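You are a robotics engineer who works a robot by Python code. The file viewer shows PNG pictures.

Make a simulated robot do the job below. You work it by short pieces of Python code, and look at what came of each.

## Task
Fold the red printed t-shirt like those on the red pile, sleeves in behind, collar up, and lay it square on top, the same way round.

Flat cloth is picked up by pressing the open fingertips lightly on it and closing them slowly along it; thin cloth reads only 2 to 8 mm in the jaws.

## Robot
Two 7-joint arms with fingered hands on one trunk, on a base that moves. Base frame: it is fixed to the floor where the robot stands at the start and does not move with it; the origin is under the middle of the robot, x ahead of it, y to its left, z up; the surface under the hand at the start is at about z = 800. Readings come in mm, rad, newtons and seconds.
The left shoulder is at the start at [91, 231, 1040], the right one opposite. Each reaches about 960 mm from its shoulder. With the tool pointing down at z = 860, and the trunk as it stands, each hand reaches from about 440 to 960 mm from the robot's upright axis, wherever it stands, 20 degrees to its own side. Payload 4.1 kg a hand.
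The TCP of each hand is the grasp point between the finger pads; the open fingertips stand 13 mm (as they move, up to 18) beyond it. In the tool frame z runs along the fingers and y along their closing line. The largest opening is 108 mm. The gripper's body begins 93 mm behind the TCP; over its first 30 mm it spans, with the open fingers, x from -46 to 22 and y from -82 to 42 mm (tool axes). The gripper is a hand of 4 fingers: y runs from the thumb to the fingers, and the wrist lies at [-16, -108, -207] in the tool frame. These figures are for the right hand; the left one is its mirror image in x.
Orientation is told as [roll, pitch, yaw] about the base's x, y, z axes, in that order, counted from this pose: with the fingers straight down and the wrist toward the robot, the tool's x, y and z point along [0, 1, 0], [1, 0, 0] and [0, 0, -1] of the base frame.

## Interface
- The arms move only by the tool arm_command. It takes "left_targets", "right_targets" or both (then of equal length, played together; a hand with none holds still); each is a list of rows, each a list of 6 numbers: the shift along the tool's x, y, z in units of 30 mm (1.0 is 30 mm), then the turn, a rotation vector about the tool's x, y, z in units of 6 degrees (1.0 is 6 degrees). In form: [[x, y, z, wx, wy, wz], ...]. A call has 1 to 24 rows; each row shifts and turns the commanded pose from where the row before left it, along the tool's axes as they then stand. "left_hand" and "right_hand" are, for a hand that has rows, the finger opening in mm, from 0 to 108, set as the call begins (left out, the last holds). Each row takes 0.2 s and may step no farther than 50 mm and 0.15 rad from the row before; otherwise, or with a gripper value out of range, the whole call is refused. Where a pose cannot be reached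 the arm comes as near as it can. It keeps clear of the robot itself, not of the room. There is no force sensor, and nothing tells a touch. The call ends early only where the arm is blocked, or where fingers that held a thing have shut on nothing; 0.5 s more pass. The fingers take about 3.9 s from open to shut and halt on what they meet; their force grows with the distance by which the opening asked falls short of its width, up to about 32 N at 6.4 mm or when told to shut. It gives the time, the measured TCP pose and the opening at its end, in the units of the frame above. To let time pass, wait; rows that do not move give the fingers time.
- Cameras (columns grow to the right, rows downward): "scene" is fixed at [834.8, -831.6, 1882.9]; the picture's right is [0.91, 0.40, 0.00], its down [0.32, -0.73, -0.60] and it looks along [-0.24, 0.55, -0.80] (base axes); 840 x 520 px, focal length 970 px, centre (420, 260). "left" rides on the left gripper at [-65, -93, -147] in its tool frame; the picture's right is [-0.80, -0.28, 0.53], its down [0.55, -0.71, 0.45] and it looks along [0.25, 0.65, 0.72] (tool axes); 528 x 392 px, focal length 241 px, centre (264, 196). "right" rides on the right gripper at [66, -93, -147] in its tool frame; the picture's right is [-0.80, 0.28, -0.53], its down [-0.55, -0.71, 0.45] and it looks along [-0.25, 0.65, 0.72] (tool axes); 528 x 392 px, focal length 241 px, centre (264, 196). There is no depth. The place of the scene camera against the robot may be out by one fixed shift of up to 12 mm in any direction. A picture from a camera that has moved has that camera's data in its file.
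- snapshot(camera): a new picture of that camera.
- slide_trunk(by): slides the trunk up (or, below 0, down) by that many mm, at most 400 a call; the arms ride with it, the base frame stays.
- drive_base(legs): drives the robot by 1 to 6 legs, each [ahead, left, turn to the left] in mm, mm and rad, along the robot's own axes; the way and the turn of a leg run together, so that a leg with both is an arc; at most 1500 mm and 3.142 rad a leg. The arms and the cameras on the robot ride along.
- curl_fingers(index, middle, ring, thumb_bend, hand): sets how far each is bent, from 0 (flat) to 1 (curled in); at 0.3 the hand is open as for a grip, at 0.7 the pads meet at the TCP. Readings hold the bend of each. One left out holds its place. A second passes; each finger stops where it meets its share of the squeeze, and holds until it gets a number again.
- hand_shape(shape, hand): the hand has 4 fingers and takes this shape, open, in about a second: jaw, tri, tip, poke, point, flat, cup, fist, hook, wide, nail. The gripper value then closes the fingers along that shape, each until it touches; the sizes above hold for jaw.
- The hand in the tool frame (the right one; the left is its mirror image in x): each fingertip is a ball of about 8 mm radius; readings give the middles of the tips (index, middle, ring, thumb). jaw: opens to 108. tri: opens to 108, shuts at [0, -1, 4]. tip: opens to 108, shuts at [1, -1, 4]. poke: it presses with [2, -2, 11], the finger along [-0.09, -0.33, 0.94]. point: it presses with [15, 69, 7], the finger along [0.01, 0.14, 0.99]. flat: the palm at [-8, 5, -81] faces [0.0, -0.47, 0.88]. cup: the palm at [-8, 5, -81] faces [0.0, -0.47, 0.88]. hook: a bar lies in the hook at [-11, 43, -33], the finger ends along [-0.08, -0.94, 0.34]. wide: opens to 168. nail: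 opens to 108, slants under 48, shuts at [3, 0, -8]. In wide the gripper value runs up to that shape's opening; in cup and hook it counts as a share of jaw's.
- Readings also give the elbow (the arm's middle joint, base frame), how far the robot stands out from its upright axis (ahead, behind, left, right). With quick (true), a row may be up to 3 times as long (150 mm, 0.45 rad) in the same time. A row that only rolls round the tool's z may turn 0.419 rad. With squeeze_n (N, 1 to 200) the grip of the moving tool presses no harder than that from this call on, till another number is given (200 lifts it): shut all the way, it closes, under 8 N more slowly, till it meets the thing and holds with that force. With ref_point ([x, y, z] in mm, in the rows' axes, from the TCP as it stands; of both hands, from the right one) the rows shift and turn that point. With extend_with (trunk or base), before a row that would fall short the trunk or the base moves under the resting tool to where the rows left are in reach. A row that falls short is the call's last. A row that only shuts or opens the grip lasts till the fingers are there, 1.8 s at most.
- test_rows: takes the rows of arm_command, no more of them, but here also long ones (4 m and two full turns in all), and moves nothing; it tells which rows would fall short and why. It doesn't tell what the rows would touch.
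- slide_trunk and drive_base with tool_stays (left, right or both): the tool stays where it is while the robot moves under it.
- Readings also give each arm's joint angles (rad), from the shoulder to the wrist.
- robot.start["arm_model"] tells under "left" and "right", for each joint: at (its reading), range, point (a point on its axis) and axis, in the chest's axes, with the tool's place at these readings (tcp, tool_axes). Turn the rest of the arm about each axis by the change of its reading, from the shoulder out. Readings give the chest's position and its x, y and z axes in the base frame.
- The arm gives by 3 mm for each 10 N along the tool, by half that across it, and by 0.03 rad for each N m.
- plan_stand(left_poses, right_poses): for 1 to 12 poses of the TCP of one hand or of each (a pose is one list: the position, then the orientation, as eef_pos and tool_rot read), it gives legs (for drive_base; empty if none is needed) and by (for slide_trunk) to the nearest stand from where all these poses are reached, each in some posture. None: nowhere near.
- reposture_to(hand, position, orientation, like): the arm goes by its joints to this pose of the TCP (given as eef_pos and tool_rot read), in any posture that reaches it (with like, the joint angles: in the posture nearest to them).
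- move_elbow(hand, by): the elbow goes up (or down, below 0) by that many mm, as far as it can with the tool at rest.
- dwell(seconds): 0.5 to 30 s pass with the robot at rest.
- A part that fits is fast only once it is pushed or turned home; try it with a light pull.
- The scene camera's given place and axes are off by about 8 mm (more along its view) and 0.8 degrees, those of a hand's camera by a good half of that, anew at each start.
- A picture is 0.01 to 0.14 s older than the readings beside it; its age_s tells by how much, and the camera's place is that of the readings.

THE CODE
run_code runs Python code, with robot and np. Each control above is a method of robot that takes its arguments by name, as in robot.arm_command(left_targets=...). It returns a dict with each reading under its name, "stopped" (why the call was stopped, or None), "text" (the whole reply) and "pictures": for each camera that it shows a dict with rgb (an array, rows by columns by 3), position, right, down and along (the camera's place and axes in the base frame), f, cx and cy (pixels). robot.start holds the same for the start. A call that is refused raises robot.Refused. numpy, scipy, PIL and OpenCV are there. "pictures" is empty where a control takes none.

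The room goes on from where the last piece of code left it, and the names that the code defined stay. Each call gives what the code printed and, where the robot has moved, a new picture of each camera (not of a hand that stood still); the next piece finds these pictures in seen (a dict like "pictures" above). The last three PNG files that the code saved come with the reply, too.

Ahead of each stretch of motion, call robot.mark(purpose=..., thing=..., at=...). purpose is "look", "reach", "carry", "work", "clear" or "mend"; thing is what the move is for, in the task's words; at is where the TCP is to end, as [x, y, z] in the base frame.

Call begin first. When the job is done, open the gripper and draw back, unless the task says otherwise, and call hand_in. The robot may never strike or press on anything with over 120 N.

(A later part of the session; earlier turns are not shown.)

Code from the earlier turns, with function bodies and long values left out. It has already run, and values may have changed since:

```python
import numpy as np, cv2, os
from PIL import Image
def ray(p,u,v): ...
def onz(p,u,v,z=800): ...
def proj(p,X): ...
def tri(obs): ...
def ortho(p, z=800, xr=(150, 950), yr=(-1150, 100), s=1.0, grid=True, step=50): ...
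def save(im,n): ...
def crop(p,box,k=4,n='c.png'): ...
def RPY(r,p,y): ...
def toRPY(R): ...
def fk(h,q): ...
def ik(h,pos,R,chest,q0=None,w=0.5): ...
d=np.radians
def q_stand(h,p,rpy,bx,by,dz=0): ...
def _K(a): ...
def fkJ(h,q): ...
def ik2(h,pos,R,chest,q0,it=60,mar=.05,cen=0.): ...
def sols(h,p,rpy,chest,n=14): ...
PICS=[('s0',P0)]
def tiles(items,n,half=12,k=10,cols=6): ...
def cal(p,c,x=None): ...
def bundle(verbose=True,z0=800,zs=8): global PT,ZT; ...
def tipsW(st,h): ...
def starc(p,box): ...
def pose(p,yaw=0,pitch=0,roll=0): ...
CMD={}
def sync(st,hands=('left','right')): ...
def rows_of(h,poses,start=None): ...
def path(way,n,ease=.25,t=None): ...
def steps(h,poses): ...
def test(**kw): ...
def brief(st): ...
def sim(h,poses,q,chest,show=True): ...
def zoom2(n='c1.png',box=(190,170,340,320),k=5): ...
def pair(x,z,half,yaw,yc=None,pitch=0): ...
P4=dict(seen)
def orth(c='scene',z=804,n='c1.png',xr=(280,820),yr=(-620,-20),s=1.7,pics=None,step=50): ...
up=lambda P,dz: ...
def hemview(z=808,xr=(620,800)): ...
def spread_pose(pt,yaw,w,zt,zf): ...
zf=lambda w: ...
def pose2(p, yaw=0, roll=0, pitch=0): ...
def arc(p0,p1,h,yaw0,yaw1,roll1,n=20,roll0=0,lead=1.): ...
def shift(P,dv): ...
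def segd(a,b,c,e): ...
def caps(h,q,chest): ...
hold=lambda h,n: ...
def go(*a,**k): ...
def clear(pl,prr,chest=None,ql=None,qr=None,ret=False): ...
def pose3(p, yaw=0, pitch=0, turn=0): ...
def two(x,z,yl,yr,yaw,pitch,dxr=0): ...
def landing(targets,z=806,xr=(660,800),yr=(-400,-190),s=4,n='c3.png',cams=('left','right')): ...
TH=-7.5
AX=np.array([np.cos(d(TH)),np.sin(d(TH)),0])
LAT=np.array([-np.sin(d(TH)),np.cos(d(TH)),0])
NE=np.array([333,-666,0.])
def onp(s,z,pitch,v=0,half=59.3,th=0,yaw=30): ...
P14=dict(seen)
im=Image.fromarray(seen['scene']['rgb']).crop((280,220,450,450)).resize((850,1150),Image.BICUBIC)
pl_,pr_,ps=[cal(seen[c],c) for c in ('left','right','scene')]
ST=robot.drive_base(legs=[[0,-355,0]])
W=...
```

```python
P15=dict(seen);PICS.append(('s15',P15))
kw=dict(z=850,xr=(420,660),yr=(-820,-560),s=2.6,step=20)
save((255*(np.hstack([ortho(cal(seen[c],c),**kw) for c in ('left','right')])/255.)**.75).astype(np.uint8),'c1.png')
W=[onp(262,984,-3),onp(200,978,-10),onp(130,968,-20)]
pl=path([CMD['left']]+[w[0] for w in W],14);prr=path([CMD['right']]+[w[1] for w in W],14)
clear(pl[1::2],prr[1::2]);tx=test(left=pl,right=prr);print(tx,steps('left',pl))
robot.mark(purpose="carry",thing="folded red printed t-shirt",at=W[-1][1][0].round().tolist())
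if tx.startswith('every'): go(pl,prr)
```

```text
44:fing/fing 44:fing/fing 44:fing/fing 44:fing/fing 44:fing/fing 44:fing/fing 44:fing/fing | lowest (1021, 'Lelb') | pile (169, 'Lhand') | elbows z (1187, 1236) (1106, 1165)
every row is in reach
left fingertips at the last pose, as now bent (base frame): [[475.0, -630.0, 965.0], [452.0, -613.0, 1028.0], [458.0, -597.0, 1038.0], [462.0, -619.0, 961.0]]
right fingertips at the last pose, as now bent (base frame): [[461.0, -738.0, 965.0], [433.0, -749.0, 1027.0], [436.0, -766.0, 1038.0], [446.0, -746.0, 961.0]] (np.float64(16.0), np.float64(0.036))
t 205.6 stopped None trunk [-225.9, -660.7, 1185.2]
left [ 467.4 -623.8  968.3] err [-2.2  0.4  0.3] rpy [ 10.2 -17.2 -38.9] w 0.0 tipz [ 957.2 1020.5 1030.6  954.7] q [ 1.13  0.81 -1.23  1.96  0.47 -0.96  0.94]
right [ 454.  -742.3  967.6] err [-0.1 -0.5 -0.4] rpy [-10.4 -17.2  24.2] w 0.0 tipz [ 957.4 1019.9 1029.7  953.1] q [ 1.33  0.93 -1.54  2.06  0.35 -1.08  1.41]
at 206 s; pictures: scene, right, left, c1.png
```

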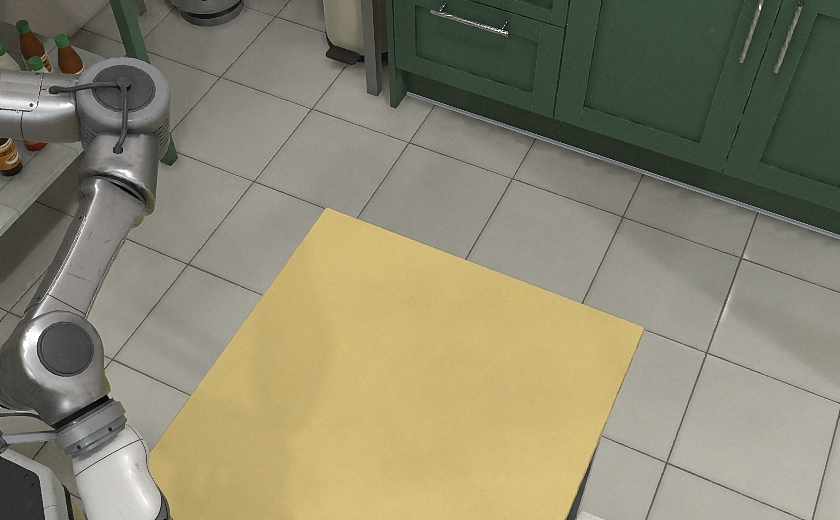

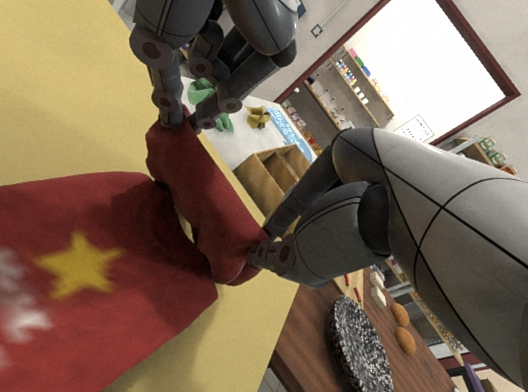

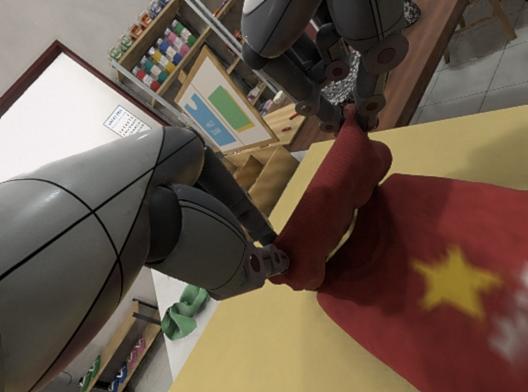

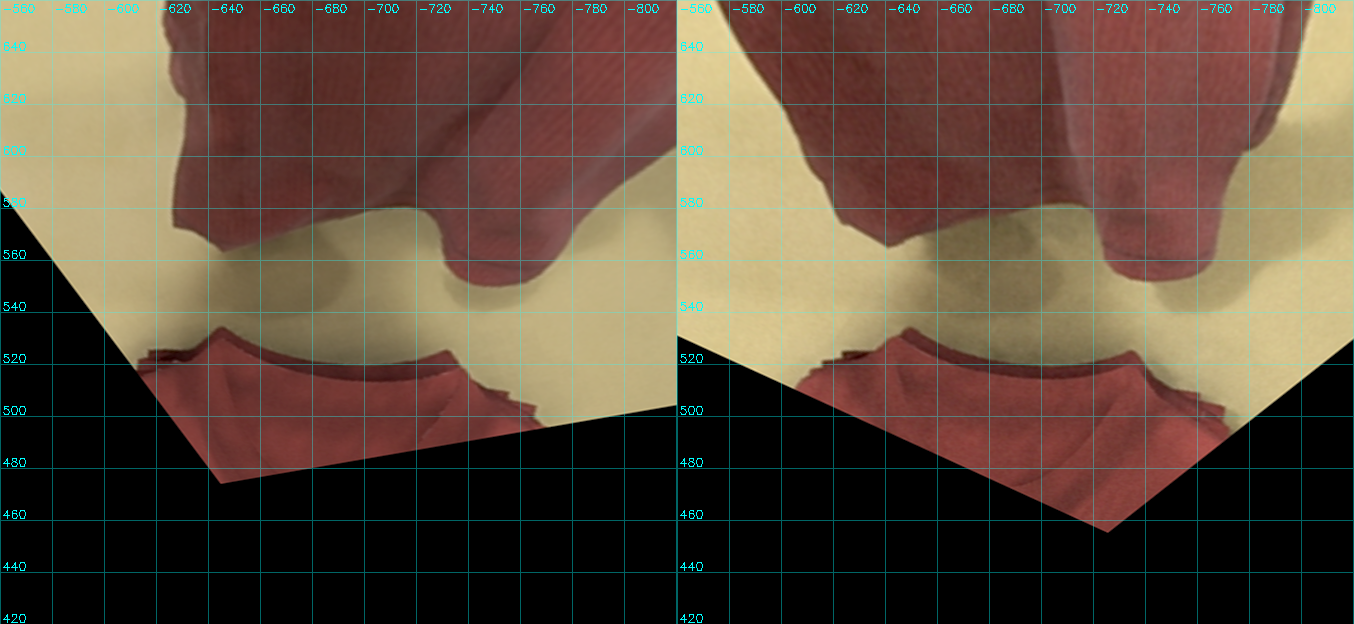

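```python
W=[onp(70,935,-30),onp(28,892,-42)]
pl=path([CMD['left']]+[w[0] for w in W],12);prr=path([CMD['right']]+[w[1] for w in W],12)
clear(pl[1::2],prr[1::2]);tx=test(left=pl,right=prr);print(tx,steps('left',pl))
robot.mark(purpose="carry",thing="folded red printed t-shirt",at=W[-1][1][0].round().tolist())
if tx.startswith('every'): go(pl,prr);print(ST['left_elbow'],ST['right_elbow'])
```

```text
44:fing/fing 44:fing/fing 44:fing/fing 44:fing/fing 44:fing/fing 44:fing/fing | lowest (869, 'Lwrist') | pile (75, 'Lhand') | elbows z (1097, 1171) (962, 1021)
every row is in reach
left fingertips at the last pose, as now bent (base frame): [[375.0, -618.0, 892.0], [330.0, -597.0, 940.0], [332.0, -581.0, 951.0], [365.0, -607.0, 884.0]]
right fingertips at the last pose, as now bent (base frame): [[361.0, -725.0, 891.0], [311.0, -733.0, 939.0], [310.0, -749.0, 951.0], [349.0, -732.0, 883.0]] (np.float64(14.4), np.float64(0.044))
t 209.5 stopped None trunk [-227.0, -660.5, 1185.0]
left [ 368.7 -611.   891.5] err [ 0.2 -0.1 -0.5] rpy [ 24.1 -35.4 -45.3] w 0.0 tipz [884.  932.6 943.  876.4] q [ 0.64  0.78 -1.23  2.1  -0.47 -0.94  1.12]
right [ 352.9 -729.2  891.3] err [-0.1 -0.8 -0.7] rpy [-24.3 -35.2  30.6] w 0.0 tipz [883.5 931.9 942.8 874.9] q [ 1.04  0.79 -1.75  2.17 -0.45 -1.48  1.57]
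[72.0, -198.0, 969.0] [160.0, -1097.0, 1068.0]
at 210 s; pictures: scene, right, left
```

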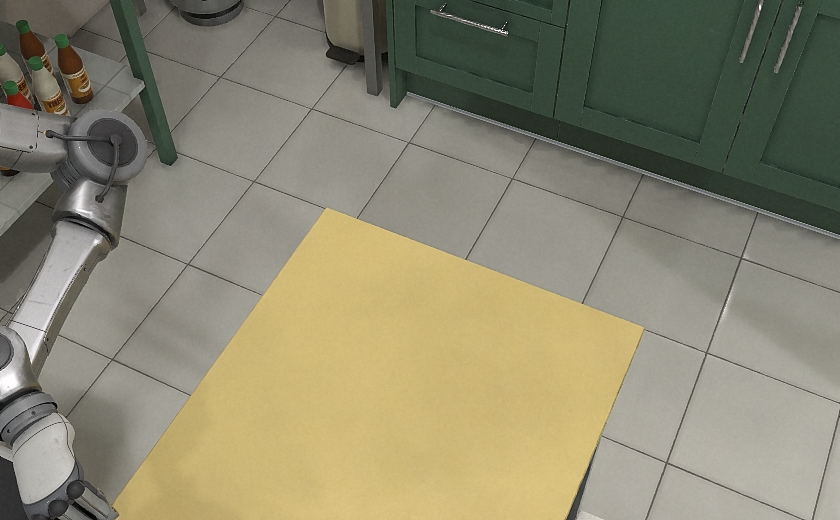

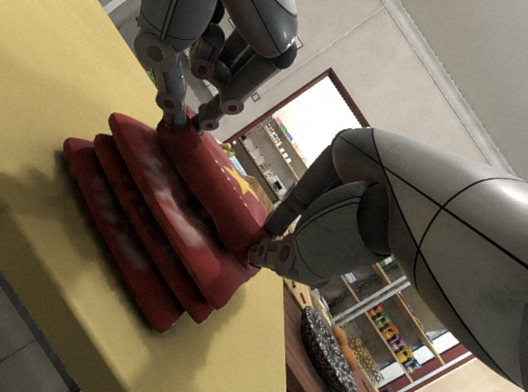

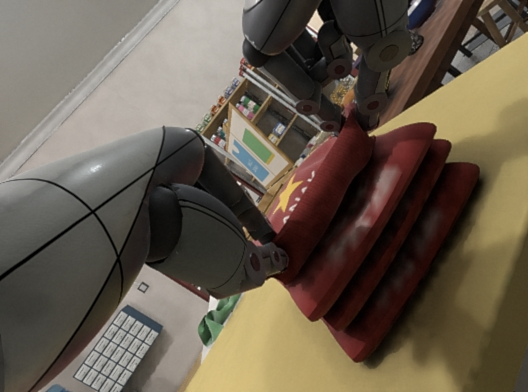

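```python
P16=dict(seen);PICS.append(('s16',P16))
def level(p,center,az,el=0,f=700,W=1000,H=620):
    dv=np.array(center,float)-p['position'];dv/=np.linalg.norm(dv);rt=np.cross(dv,[0,0,1]);rt/=np.linalg.norm(rt);dn=np.cross(dv,rt)
    q=dict(position=p['position'],along=dv,right=rt,down=dn,f=f,cx=W/2,cy=H/2)
    U,V=np.meshgrid(np.arange(W)+.5,np.arange(H)+.5);D=dv+rt*((U-W/2)/f)[...,None]+dn*((V-H/2)/f)[...,None]
    uv=(proj(p,p['position']+D*100)-.5).astype(np.float32);q['rgb']=cv2.remap(np.ascontiguousarray(p['rgb']),uv[...,0],uv[...,1],cv2.INTER_CUBIC);return q
VL,VR=[level(cal(seen[c],c),[360,-670,865],0,f=800) for c in ('left','right')]
save((255*(np.vstack([VL['rgb'],VR['rgb']])/255.)**.55).astype(np.uint8),'c1.png')
```

```text
at 210 s; pictures: c1.png
```

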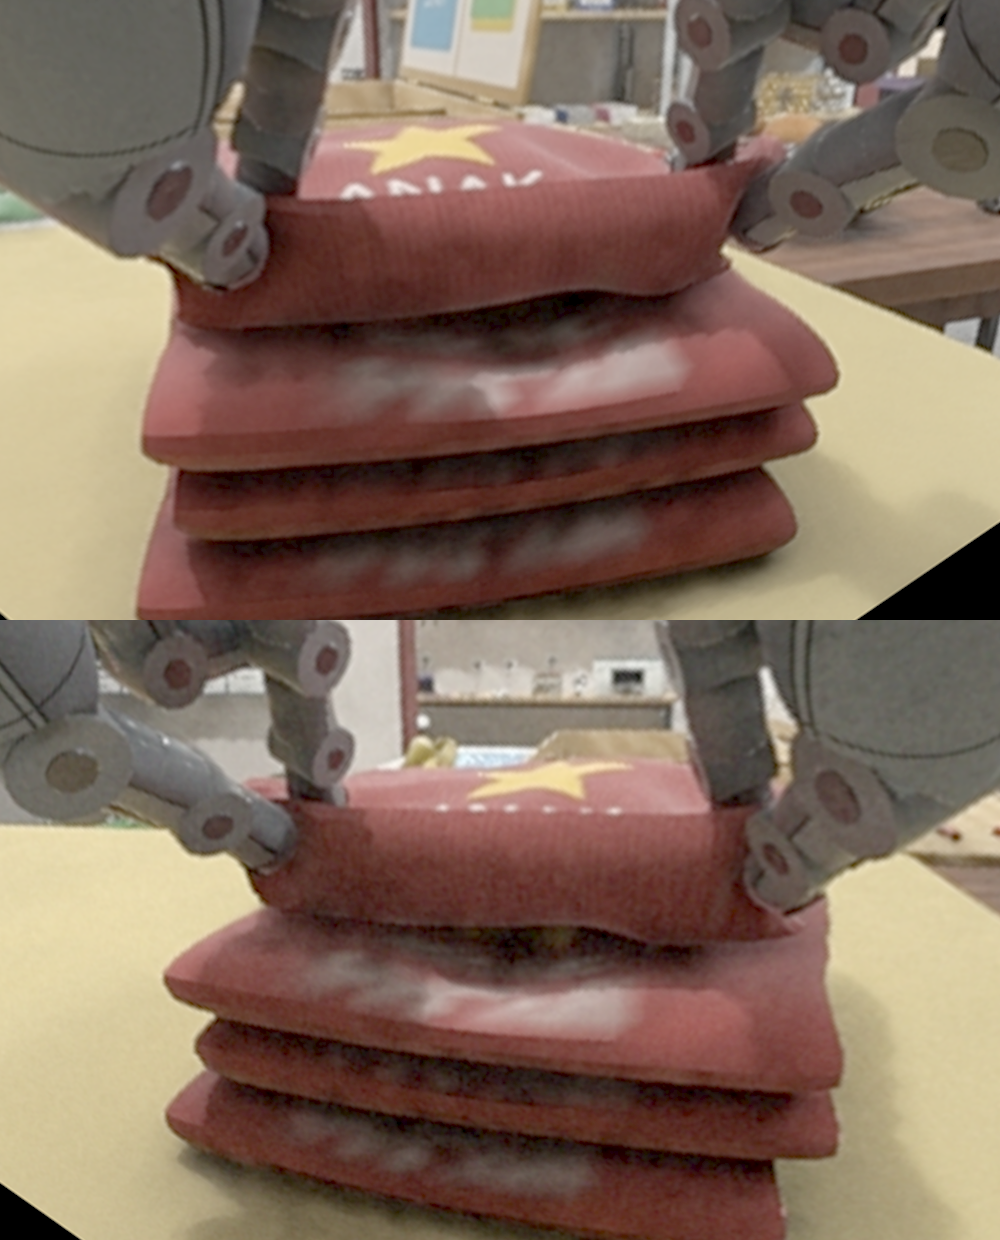

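```python
def sv(X): X=np.array(X)-NE;return np.array([X@AX,X@LAT,X[2]]).round(1)
def t2(a,b,A=None,B=None):
    X,e=tri([(A or VL,*a),(B or VR,*b)]);return sv(X),np.abs(e).max()
def ycen(V,box):
    a=V['rgb'][box[1]:box[3],box[0]:box[2]].astype(float);m=(a[...,1]>.62*a[...,0])&(a[...,2]<.55*a[...,0])&(a[...,0]>110)
    v,u=np.nonzero(m);return u.mean()+box[0]+.5,v.mean()+box[1]+.5
print('pile star',sv(PT['pstar']))
print('star',t2(ycen(VL,(335,120,510,175)),ycen(VR,(465,141,640,182))))
for nm,a,b in [('BL',(372,170),(477,174)),('BR',(497,165),(588,177)),('pileNL',(143,448),(165,358)),('pileNR',(838,380),(842,455)),('midNL',(175,520),(196,425)),('midNR',(817,437),(838,525)),('lowNL',(137,612),(166,497)),('pkNL',(176,310),(250,262)),('pkNR',(782,150),(828,285))]: print(nm,t2(a,b))
print(sv(ST['left_eef_pos']),sv(ST['right_eef_pos']))
```

```text
pile star [ 71.2   2.8 856.1]
star (array([ 94.6,   4.4, 893.3]), np.float64(3.5))
BL (array([ 85.2,  22.4, 889.5]), np.float64(0.6))
BR (array([ 78.5, -13.2, 890.7]), np.float64(0.2))
pileNL (array([  2.1,  77.9, 853.5]), np.float64(2.6))
pileNR (array([ 1.000e-01, -7.720e+01,  8.497e+02]), np.float64(1.1))
midNL (array([  6.8,  75.2, 833.4]), np.float64(2.9))
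midNR (array([  7.5, -79.8, 829.8]), np.float64(0.8))
lowNL (array([  4.7,  85.3, 812.9]), np.float64(0.5))
pkNL (array([ 35.5,  73.2, 869.7]), np.float64(2.4))
pkNR (array([ 19.3, -71.1, 890.5]), np.float64(54.9))
[ 28.2  59.2 891.5] [ 28.  -60.1 891.3]
at 210 s; pictures: none, as the robot has not moved
```

```python
w1=onp(4,878,-44,v=-1)
pl=path([CMD['left'],w1[0]],5);prr=path([CMD['right'],w1[1]],5)
w2=onp(-3,880,-44,v=-1,half=61);W=[onp(-22,884,-42,v=-1,half=70),onp(-24,915,-36,v=-1,half=84)]
ql_=path([w1[0],w2[0]],5,ease=0)+path([w2[0]]+[w[0] for w in W],8);qr_=path([w1[1],w2[1]],5,ease=0)+path([w2[1]]+[w[1] for w in W],8)
clear((pl+ql_)[::2],(prr+qr_)[::2]);tx=test(left=pl+ql_,right=prr+qr_);print(tx)
sim('right',(prr+qr_)[::2],ST['right_joint angles'],ST['chest position'])
if tx.startswith('every'):
    robot.mark(purpose="carry",thing="folded red printed t-shirt",at=w1[1][0].round().tolist())
    go(pl,prr)
    robot.mark(purpose="clear",thing="folded red printed t-shirt",at=W[-1][1][0].round().tolist())
    go(ql_,qr_,40,40)
```

```text
44:fing/fing 44:fing/fing 44:fing/fing 45:fing/fing 47:fing/fing 51:fing/fing 65:fing/fing 80:fing/fing 91:fing/fing | lowest (847, 'Lwrist') | pile (67, 'Lhand') | elbows z (963, 1050) (977, 966)
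every row is in reach
left fingertips at the last pose, as now bent (base frame): [[328.0, -588.0, 914.0], [286.0, -568.0, 967.0], [289.0, -551.0, 978.0], [316.0, -577.0, 908.0]]
right fingertips at the last pose, as now bent (base frame): [[308.0, -744.0, 914.0], [261.0, -752.0, 966.0], [261.0, -769.0, 978.0], [294.0, -751.0, 907.0]]
right 0.37j4 0.37j4 0.38j4 0.38j4 0.37j4 0.36j4 0.30j4 0.24j4 0.18j4 [ 0.25  0.44 -0.89  2.33 -0.47 -1.3   0.59]
t 211.0 stopped None trunk [-227.8, -660.4, 1184.8]
left [ 344.4 -609.2  879.2] err [-0.2 -0.5  1.2] rpy [ 25.9 -37.1 -46.5] w 0.0 tipz [871.5 918.7 929.2 864. ] q [ 0.58  0.77 -1.25  2.11 -0.6  -0.94  1.15]
right [ 328.9 -727.   878.6] err [-0.2 -0.7  0.6] rpy [-25.7 -37.2  31.4] w 0.0 tipz [871.2 917.5 928.3 862. ] q [ 1.    0.76 -1.79  2.17 -0.55 -1.54  1.58]
t 214.2 stopped None trunk [-227.3, -660.3, 1185.2]
left [ 320.  -580.5  914.4] err [-0.   0.1 -0.6] rpy [ 20.  -30.6 -43.3] w 38.9 tipz [916.5 948.4 958.9 890.3] q [ 0.65  0.91 -1.25  2.32 -0.32 -1.05  1.08]
right [ 297.9 -747.8  914.5] err [-0.2 -0.7 -0.5] rpy [-20.3 -30.6  28.2] w 38.9 tipz [917.1 948.6 959.7 890.9] q [ 1.03  0.86 -1.74  2.39 -0.37 -1.58  1.52]
at 214 s; pictures: scene, right, left
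```

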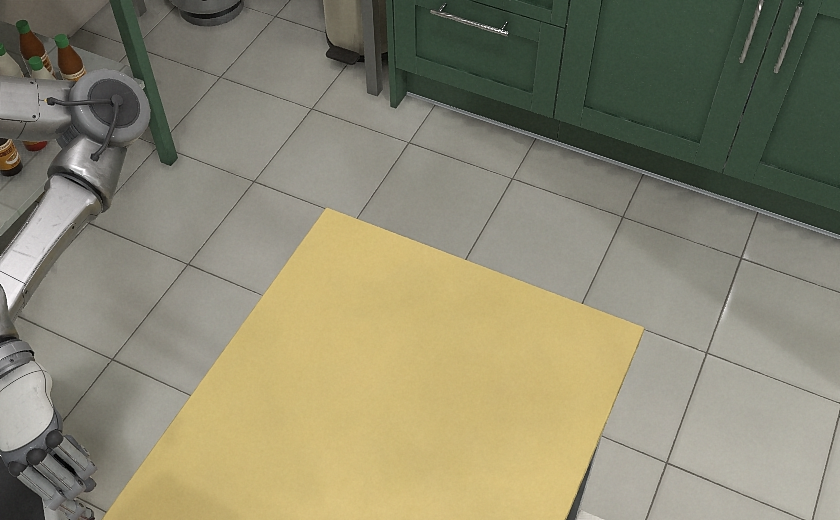

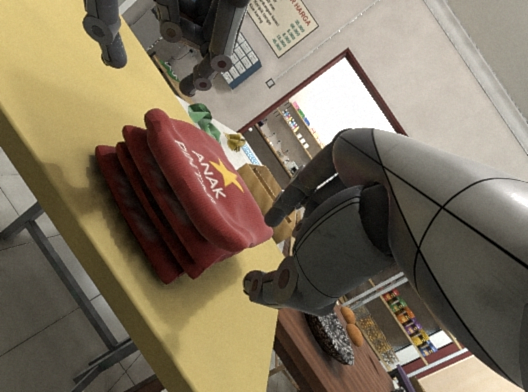

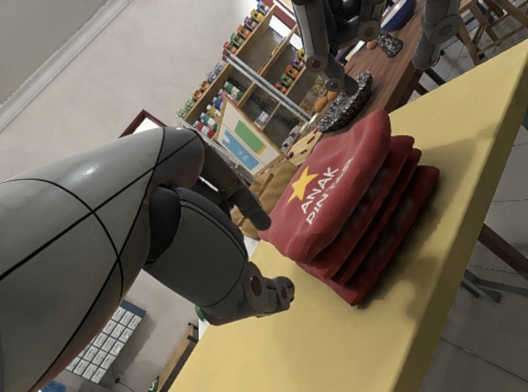

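```python
print(list(seen.keys()))
print(ST['text'])
from PIL import Image
for c in ('left','right'):
    im=Image.fromarray(seen[c]['rgb']).resize((1056,784),Image.LANCZOS); im.save(f'/tmp/cur_{c}.png')
```

```text
['scene', 'right', 'left']
clock: 214.2
left_eef_pos: [320.0, -580.5, 914.4]
left_tool_rot: [0.349, -0.534, -0.756]
left_width: 38.9
left_shape: tip
left_bend: [0.54, 0.93, 0.95, 0.56]
left_fingertips: [[0.2, 28.4, 5.5], [8.7, -4.0, -51.3], [27.1, -8.2, -60.2], [2.1, -28.3, 2.9]]
left_joint angles: [0.654, 0.906, -1.253, 2.321, -0.321, -1.052, 1.077]
left_elbow: [61.0, -161.0, 1001.0]
right_eef_pos: [297.9, -747.8, 914.5]
right_tool_rot: [-0.354, -0.534, 0.492]
right_width: 38.9
right_shape: tip
right_bend: [0.54, 0.93, 0.95, 0.55]
right_fingertips: [[-0.2, 27.8, 4.5], [-9.3, -3.8, -51.1], [-27.2, -7.3, -60.4], [-2.2, -28.0, 2.5]]
right_joint angles: [1.03, 0.862, -1.737, 2.388, -0.374, -1.58, 1.518]
right_elbow: [147.0, -1119.0, 1076.0]
left joints allow a turn about the tool's z of: [1.92, -1.396]
right joints allow a turn about the tool's z of: [1.396, -1.92]
trunk travel left (down, up): [-692.0, 248.0]
robot x, y, heading: [-233.3, -659.1, 0.003]
stands out: [580.0, 290.0, 570.0, 540.0]
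chest position: [-227.3, -660.3, 1185.2]
chest axes: [[1.0, 0.0013, -0.0035], [-0.0013, 1.0, -0.0001], [0.0035, 0.0001, 1.0]]
at 214 s; pictures: cur_left.png, cur_right.png
```

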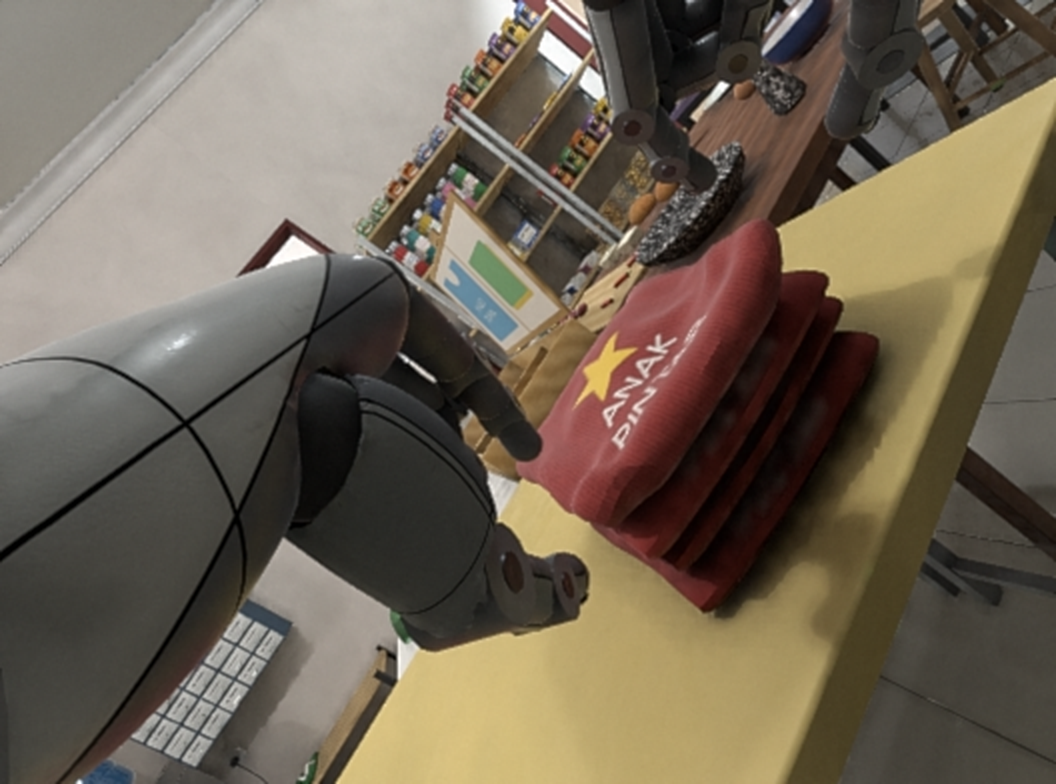

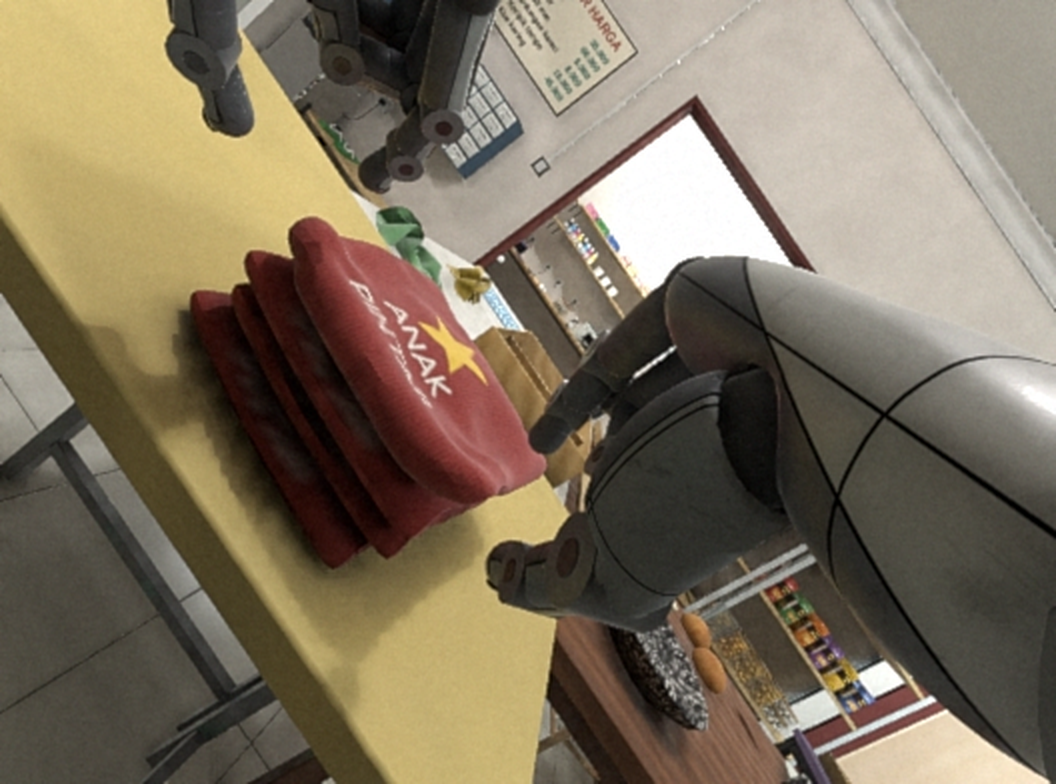

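```python
P17={c:cal(seen[c],c) for c in ('left','right')}
L=level(P17['left'],[400,-675,870],0,f=900);Rr=level(P17['right'],[400,-675,870],0,f=900)
save(L['rgb'],'/tmp/l.png');save(Rr['rgb'],'/tmp/r.png')
print(P17['left']['position'],P17['right']['position'])
```

```text
[ 149.05302846 -570.52277368  972.34392638] [ 124.19411141 -712.64417825  966.23205485]
at 214 s; pictures: l.png, r.png
```

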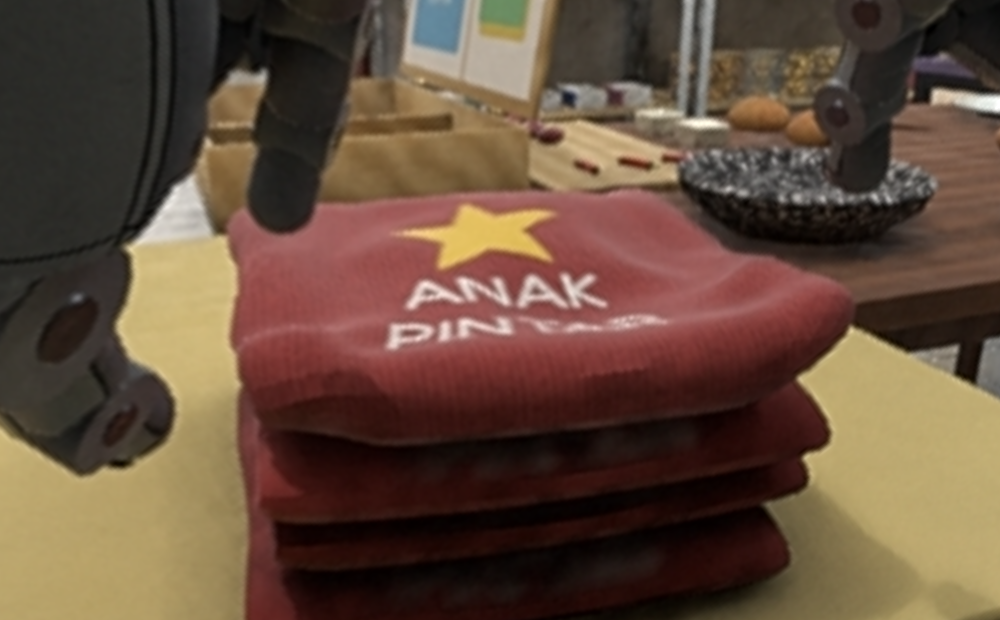

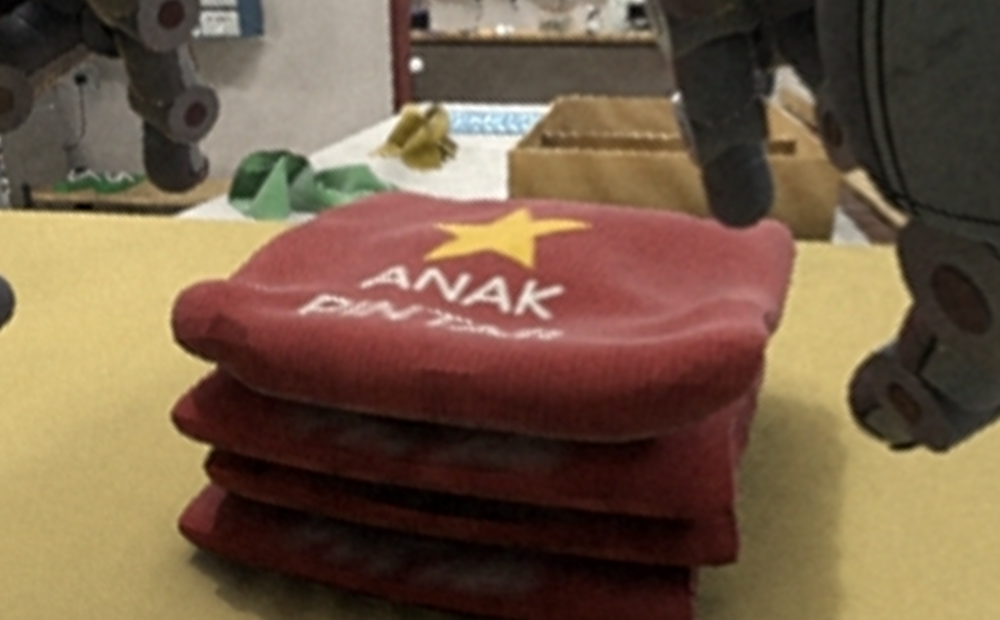

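```python
for n,a,b in [('star top',(465,204),(524,208)),('star L',(396,235),(438,227)),('star R',(557,212),(588,226)),('star BL',(438,268),(424,257)),('star BR',(553,261),(530,267)),
              ('A left',(405,307),(360,288)),('K right',(607,306),(555,320)),('P',(385,348),(300,313)),
              ('near L corner',(250,385),(180,320)),('near R corner',(845,305),(760,350)),('pile top NL',(265,505),(175,415)),('pile top NR',(828,438),(733,555)),
              ('far L',(235,215),(385,195)),('far R',(645,192),(785,225))]:
    print(n,t2(a,b,L,Rr))
for nm,way in [('a',[onp(-24,915,-36,v=-1,half=84),onp(-20,965,-30,v=-1,half=105),onp(20,1060,-12,v=-1,half=140)]),
               ('b',[onp(-24,915,-36,v=-1,half=84),onp(-15,965,-30,v=-1,half=105),onp(50,1060,-5,v=-1,half=140)])]:
    pl=path([w[0] for w in way],10);prr=path([w[1] for w in way],10)
    print(nm,test(left=pl,right=prr));clear(pl,prr)
    sim('left',pl,np.array(ST['left_joint angles']),ST['chest position']);sim('right',prr,np.array(ST['right_joint angles']),ST['chest position'])
```

```text
star top (array([107.6,   1.8, 895.4]), np.float64(0.4))
star L (array([ 91.6,  29. , 890.5]), np.float64(0.5))
star R (array([ 86.3, -25.2, 895.8]), np.float64(1.1))
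star BL (array([ 57.1,  21.8, 889.3]), np.float64(0.3))
star BR (array([ 54.1, -13.3, 889.5]), np.float64(0.2))
A left (array([ 37.4,  35.2, 884.6]), np.float64(2.5))
K right (array([ 37.4, -24.8, 879.5]), np.float64(0.9))
P (array([ 15.5,  44.1, 882.7]), np.float64(1.0))
near L corner (array([  7.3,  77.5, 880.3]), np.float64(1.0))
near R corner (array([  3.6, -80.5, 887.8]), np.float64(3.8))
pile top NL (array([ -2. ,  76.6, 854. ]), np.float64(3.0))
pile top NR (array([ -3.1, -78.7, 843.5]), np.float64(22.8))
far L (array([170.5,  81.6, 882.1]), np.float64(2.1))
far R (array([160.2, -90.6, 882.5]), np.float64(0.2))
a every row is in reach
left fingertips at the last pose, as now bent (base frame): [[393.0, -548.0, 1060.0], [362.0, -520.0, 1110.0], [368.0, -503.0, 1120.0], [350.0, -513.0, 1052.0]]
right fingertips at the last pose, as now bent (base frame): [[360.0, -798.0, 1060.0], [323.0, -817.0, 1110.0], [324.0, -835.0, 1120.0], [310.0, -822.0, 1052.0]]
99:fing/fing 112:fing/fing 129:fing/fing 144:fing/fing 158:fing/fing 171:fing/fing 183:fing/fing! 195:fing/fing 202:fing/fing 205:fing/fing | lowest (739, 'Relb') | pile (122, 'Lhand') | elbows z (1006, 1071) (1208, 1002)
left 0.18j4 0.14j4 0.10j4 0.08j4 0.07j4 0.08j4 0.10j4 0.14j4 0.18j4 0.19j4 [ 1.24  1.19 -1.15  2.32  0.89 -1.03  0.91]
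right 0.12j4 0.08j4 0.05j4 0.05j4 0.05j4 0.05j4 X3 0.05j4 0.05j4 0.05j4 [ 0.95  1.01 -0.78  2.46  0.76 -1.54  1.03]
b every row is in reach
left fingertips at the last pose, as now bent (base frame): [[422.0, -552.0, 1057.0], [398.0, -525.0, 1111.0], [405.0, -508.0, 1120.0], [379.0, -516.0, 1055.0]]
right fingertips at the last pose, as now bent (base frame): [[390.0, -802.0, 1057.0], [359.0, -822.0, 1110.0], [361.0, -840.0, 1120.0], [339.0, -826.0, 1055.0]]
100:fing/fing 115:fing/fing 133:fing/fing 148:fing/fing 163:fing/fing 176:fing/fing 188:fing/fing 198:fing/fing 203:fing/fing 205:fing/fing | lowest (759, 'Relb') | pile (123, 'Lhand') | elbows z (1008, 1073) (1223, 1039)
left 0.18j4 0.14j4 0.11j4 0.10j4 0.11j4 0.14j4 0.19j4 0.26j4 0.32j4 0.36j4 [ 1.32  1.12 -1.16  2.16  1.12 -1.04  0.78]
right 0.12j4 0.07j4 0.05j4 0.05j4 0.05j4 0.05j4 0.07j4 0.12j4 0.17j4 0.19j4 [ 1.17  1.14 -0.99  2.32  0.97 -1.31  1.07]
at 214 s; pictures: scene
```

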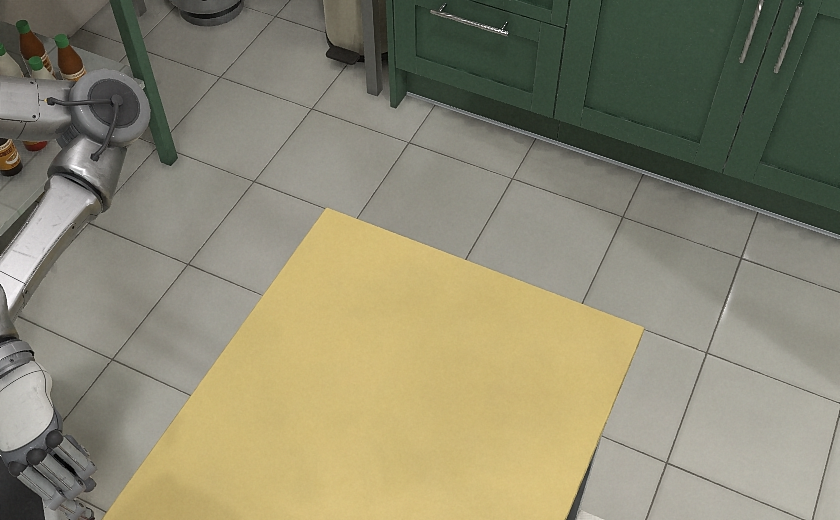

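```python
way=[onp(-24,915,-36,v=-1,half=84),onp(-8,965,-34,v=-1,half=112),onp(50,1075,-16,v=-1,half=160)]
pl=path([w[0] for w in way],10);prr=path([w[1] for w in way],10)
print(test(left=pl,right=prr));clear(pl,prr)
sim('left',pl,np.array(ST['left_joint angles']),ST['chest position']);sim('right',prr,np.array(ST['right_joint angles']),ST['chest position'])
# where the pile will be in the cameras
def campic(h,P):
    p,R=P;sg=1 if h=='right' else -1
    pos=p+R@np.array([66*sg,-93,-147]);rt=R@np.array([-.8,.28*sg,-.53*sg]);dn=R@np.array([-.55*sg,-.71,.45]);al=R@np.array([-.25*sg,.65,.72])
    return dict(position=pos,right=rt,down=dn,along=al,f=241,cx=264,cy=196)
C=np.array([NE+AX*s+LAT*v+[0,0,885] for s,v in [(0,80),(0,-80),(198,80),(198,-80)]])
for h,P in (('left',pl[-1]),('right',prr[-1])):
    cp=campic(h,P);print(h,cp['position'].round(),proj(cp,C).round().tolist())
```

```text
every row is in reach
left fingertips at the last pose, as now bent (base frame): [[425.0, -532.0, 1076.0], [391.0, -504.0, 1124.0], [396.0, -487.0, 1134.0], [383.0, -497.0, 1065.0]]
right fingertips at the last pose, as now bent (base frame): [[387.0, -822.0, 1076.0], [347.0, -841.0, 1124.0], [347.0, -858.0, 1134.0], [338.0, -846.0, 1065.0]]
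103:fing/fing 124:fing/fing 149:fing/fing 170:fing/fing 189:fing/fing 207:fing/fing 223:fing/fing 236:fing/fing 243:fing/fing 245:fing/fing | lowest (755, 'Relb') | pile (123, 'Lhand') | elbows z (1007, 1073) (1216, 969)
left 0.18j4 0.16j4 0.13j4 0.12j4 0.12j4 0.14j4 0.17j4 0.21j4 0.25j4 0.26j4 [ 1.24  1.21 -1.13  2.25  0.87 -0.96  0.85]
right 0.12j4 0.09j4 0.05j4 0.05j4 0.05j4 0.05j4 0.05j4 0.07j4 0.09j4 0.10j4 [ 0.98  1.11 -0.81  2.42  0.73 -1.41  1.  ]
left [ 254. -506. 1185.] [[458.0, 276.0], [527.0, 148.0], [324.0, 220.0], [371.0, 144.0]]
right [ 215. -802. 1185.] [[0.0, 146.0], [69.0, 274.0], [156.0, 144.0], [203.0, 219.0]]
at 214 s; pictures: scene
```

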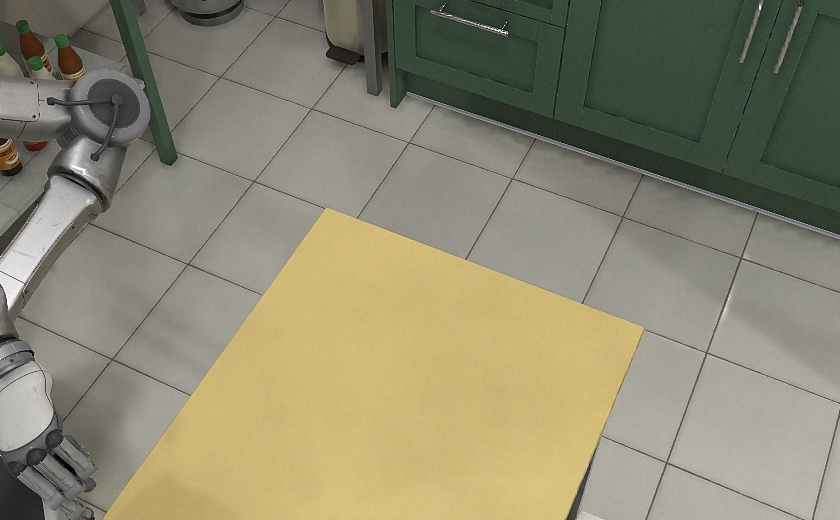

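```python
for way in ([onp(-24,915,-36,v=-1,half=84),onp(8,960,-30,v=-1,half=102),onp(55,1050,-12,v=-1,half=125)],
            [onp(-24,915,-36,v=-1,half=84),onp(5,955,-27,v=-1,half=102),onp(50,1045,-8,v=-1,half=122)],
            [onp(-24,915,-36,v=-1,half=84),onp(14,960,-32,v=-1,half=102),onp(70,1060,-18,v=-1,half=125)]):
    pl=path([w[0] for w in way],10);prr=path([w[1] for w in way],10)
    clear(pl,prr)
    sim('right',prr,np.array(ST['right_joint angles']),ST['chest position'])
    for h,P in (('left',pl[-1]),('right',prr[-1])):
        cp=campic(h,P);print(h,cp['position'].round(),proj(cp,C).round().tolist())
```

```text
98:fing/fing 109:fing/fing 123:fing/fing 134:fing/fing 144:fing/fing 154:fing/fing 162:fing/fing 170:fing/fing 174:fing/fing 175:fing/fing | lowest (922, 'Lelb') | pile (120, 'Lhand') | elbows z (1006, 1072) (1197, 1223)
right 0.13j4 0.12j4 0.10j4 0.08j4 0.08j4 0.08j4 0.10j4 0.13j4 0.15j4 0.16j4 [ 1.22  1.14 -1.16  2.35  0.74 -1.26  1.18]
left [ 262. -542. 1170.] [[428.0, 296.0], [501.0, 162.0], [298.0, 226.0], [348.0, 148.0]]
right [ 232. -769. 1170.] [[26.0, 160.0], [99.0, 294.0], [179.0, 147.0], [229.0, 225.0]]
98:fing/fing 109:fing/fing 122:fing/fing 133:fing/fing 142:fing/fing 151:fing/fing 159:fing/fing 165:fing/fing 168:fing/fing 169:fing/fing | lowest (922, 'Lelb') | pile (119, 'Lhand') | elbows z (1006, 1072) (1202, 1228)
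right 0.13j4 0.11j4 0.09j4 0.08j4 0.08j4 0.09j4 0.10j4 0.13j4 0.16j4 0.17j4 [ 1.26  1.14 -1.18  2.34  0.83 -1.24  1.19]
left [ 265. -546. 1175.] [[409.0, 289.0], [480.0, 161.0], [286.0, 220.0], [336.0, 143.0]]
right [ 236. -767. 1175.] [[47.0, 160.0], [118.0, 287.0], [191.0, 142.0], [241.0, 219.0]]
99:fing/fing 109:fing/fing 123:fing/fing 135:fing/fing 145:fing/fing 155:fing/fing 163:fing/fing 170:fing/fing 174:fing/fing 175:fing/fing | lowest (921, 'Lelb') | pile (119, 'Lhand') | elbows z (1006, 1072) (1187, 1216)
right 0.13j4 0.13j4 0.11j4 0.10j4 0.10j4 0.11j4 0.12j4 0.14j4 0.16j4 0.17j4 [ 1.17  1.11 -1.13  2.35  0.61 -1.28  1.16]
left [ 265. -543. 1165.] [[469.0, 318.0], [548.0, 167.0], [320.0, 240.0], [371.0, 158.0]]
right [ 235. -769. 1165.] [[-20.0, 165.0], [58.0, 316.0], [156.0, 157.0], [207.0, 239.0]]
at 214 s; pictures: none, as the robot has not moved
```

```python
way=[onp(-24,915,-36,v=-1,half=84),onp(8,962,-30,v=-1,half=104),onp(58,1060,-11,v=-1,half=130)]
pl=path([w[0] for w in way],10);prr=path([w[1] for w in way],10)
t=test(left=pl,right=prr);print(t)
assert t.startswith('every row')
robot.mark(purpose='clear',thing='red printed t-shirt on the red pile',at=[float(x) for x in prr[-1][0].round()])
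s=go(pl,prr,108,108)
print(s['text'])
```

```text
every row is in reach
left fingertips at the last pose, as now bent (base frame): [[429.0, -563.0, 1059.0], [399.0, -535.0, 1110.0], [405.0, -518.0, 1120.0], [387.0, -527.0, 1052.0]]
right fingertips at the last pose, as now bent (base frame): [[399.0, -793.0, 1059.0], [363.0, -813.0, 1110.0], [364.0, -831.0, 1120.0], [349.0, -817.0, 1052.0]]
t 217.3 stopped None trunk [-226.6, -660.6, 1185.1]
left [ 406.9 -546.2 1060.1] err [-0.4 -0.5  0.1] rpy [  5.4  -9.9 -38. ] w 105.8 tipz [1060.2 1102.5 1112.2 1040. ] q [ 1.28  1.12 -1.15  2.2   0.94 -1.02  0.86]
right [ 373.  -804.5 1059.3] err [-0.4 -1.1 -0.7] rpy [-5.5 -9.6 23.1] w 103.7 tipz [1057.3 1101.7 1111.9 1039.6] q [ 1.48  1.23 -1.45  2.36  0.78 -1.1   1.3 ]
clock: 217.3
left_eef_pos: [406.9, -546.2, 1060.1]
left_tool_rot: [0.094, -0.173, -0.663]
left_width: 105.8
left_shape: tip
left_bend: [0.3, 0.93, 0.95, 0.31]
left_fingertips: [[0.4, 60.4, 2.4], [8.7, -4.0, -51.3], [27.1, -8.2, -60.2], [7.1, -60.8, 2.3]]
left_joint angles: [1.279, 1.117, -1.15, 2.204, 0.935, -1.018, 0.857]
left_elbow: [134.0, -157.0, 1211.0]
right_eef_pos: [373.0, -804.5, 1059.3]
right_tool_rot: [-0.096, -0.168, 0.403]
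right_width: 103.7
right_shape: tip
right_bend: [0.31, 0.93, 0.95, 0.31]
right_fingertips: [[-0.3, 58.5, 3.9], [-9.3, -3.8, -51.1], [-27.2, -7.3, -60.4], [-7.1, -60.8, 2.2]]
right_joint angles: [1.484, 1.234, -1.449, 2.361, 0.775, -1.096, 1.302]
right_elbow: [113.0, -1175.0, 1272.0]
left joints allow a turn about the tool's z of: [3.665, -2.094]
right joints allow a turn about the tool's z of: [1.745, -4.014]
trunk travel left (down, up): [-692.0, 248.0]
robot x, y, heading: [-233.3, -659.1, 0.003]
stands out: [700.0, 290.0, 570.0, 590.0]
chest position: [-226.6, -660.6, 1185.1]
chest axes: [[1.0, 0.0013, -0.0041], [-0.0013, 1.0, 0.0001], [0.0041, -0.0001, 1.0]]
at 217 s; pictures: scene, right, left
```

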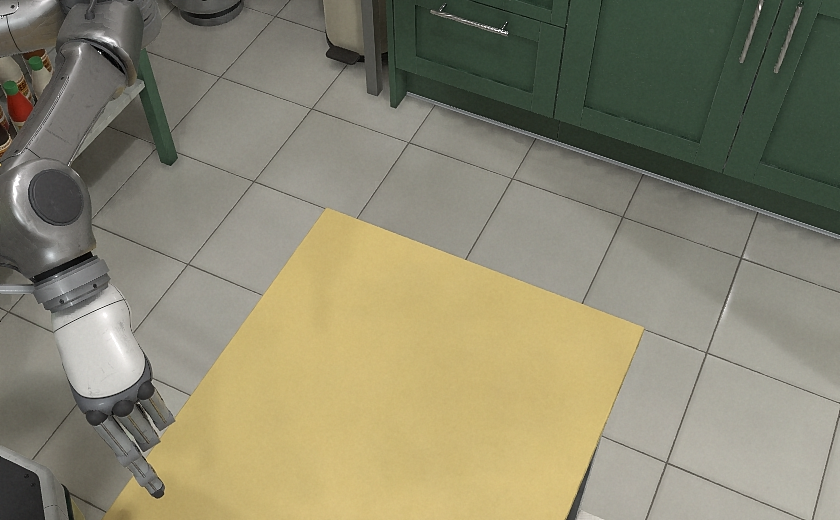

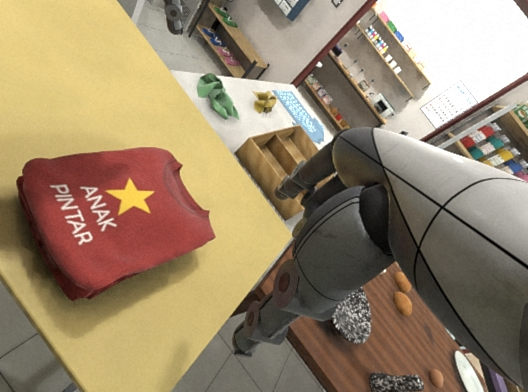

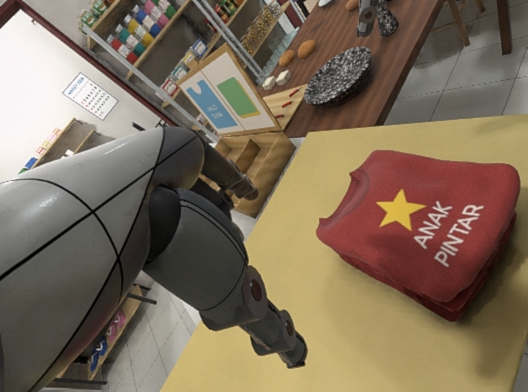

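```python
P18={c:cal(seen[c],c) for c in ('left','right')}
L=level(P18['left'],[425,-677,865],0,f=1200,W=900,H=760);Rr=level(P18['right'],[425,-677,865],0,f=1200,W=900,H=760)
save(L['rgb'],'/tmp/l.png');save(Rr['rgb'],'/tmp/r.png')
print(type(P4), P4.keys() if isinstance(P4,dict) else None)
p4=P4['right'] if 'right' in P4 and isinstance(P4['right'],dict) else P4
ims=[ortho(cal(p4,'right'),856,(290,570),(-820,-540),2.0),ortho(P18['left'],882,(290,570),(-820,-540),2.0),ortho(P18['right'],882,(290,570),(-820,-540),2.0)]
save(np.hstack(ims),'/tmp/o.png')
```

```text
<class 'dict'> dict_keys(['scene', 'right', 'left'])
at 217 s; pictures: l.png, r.png, o.png
```

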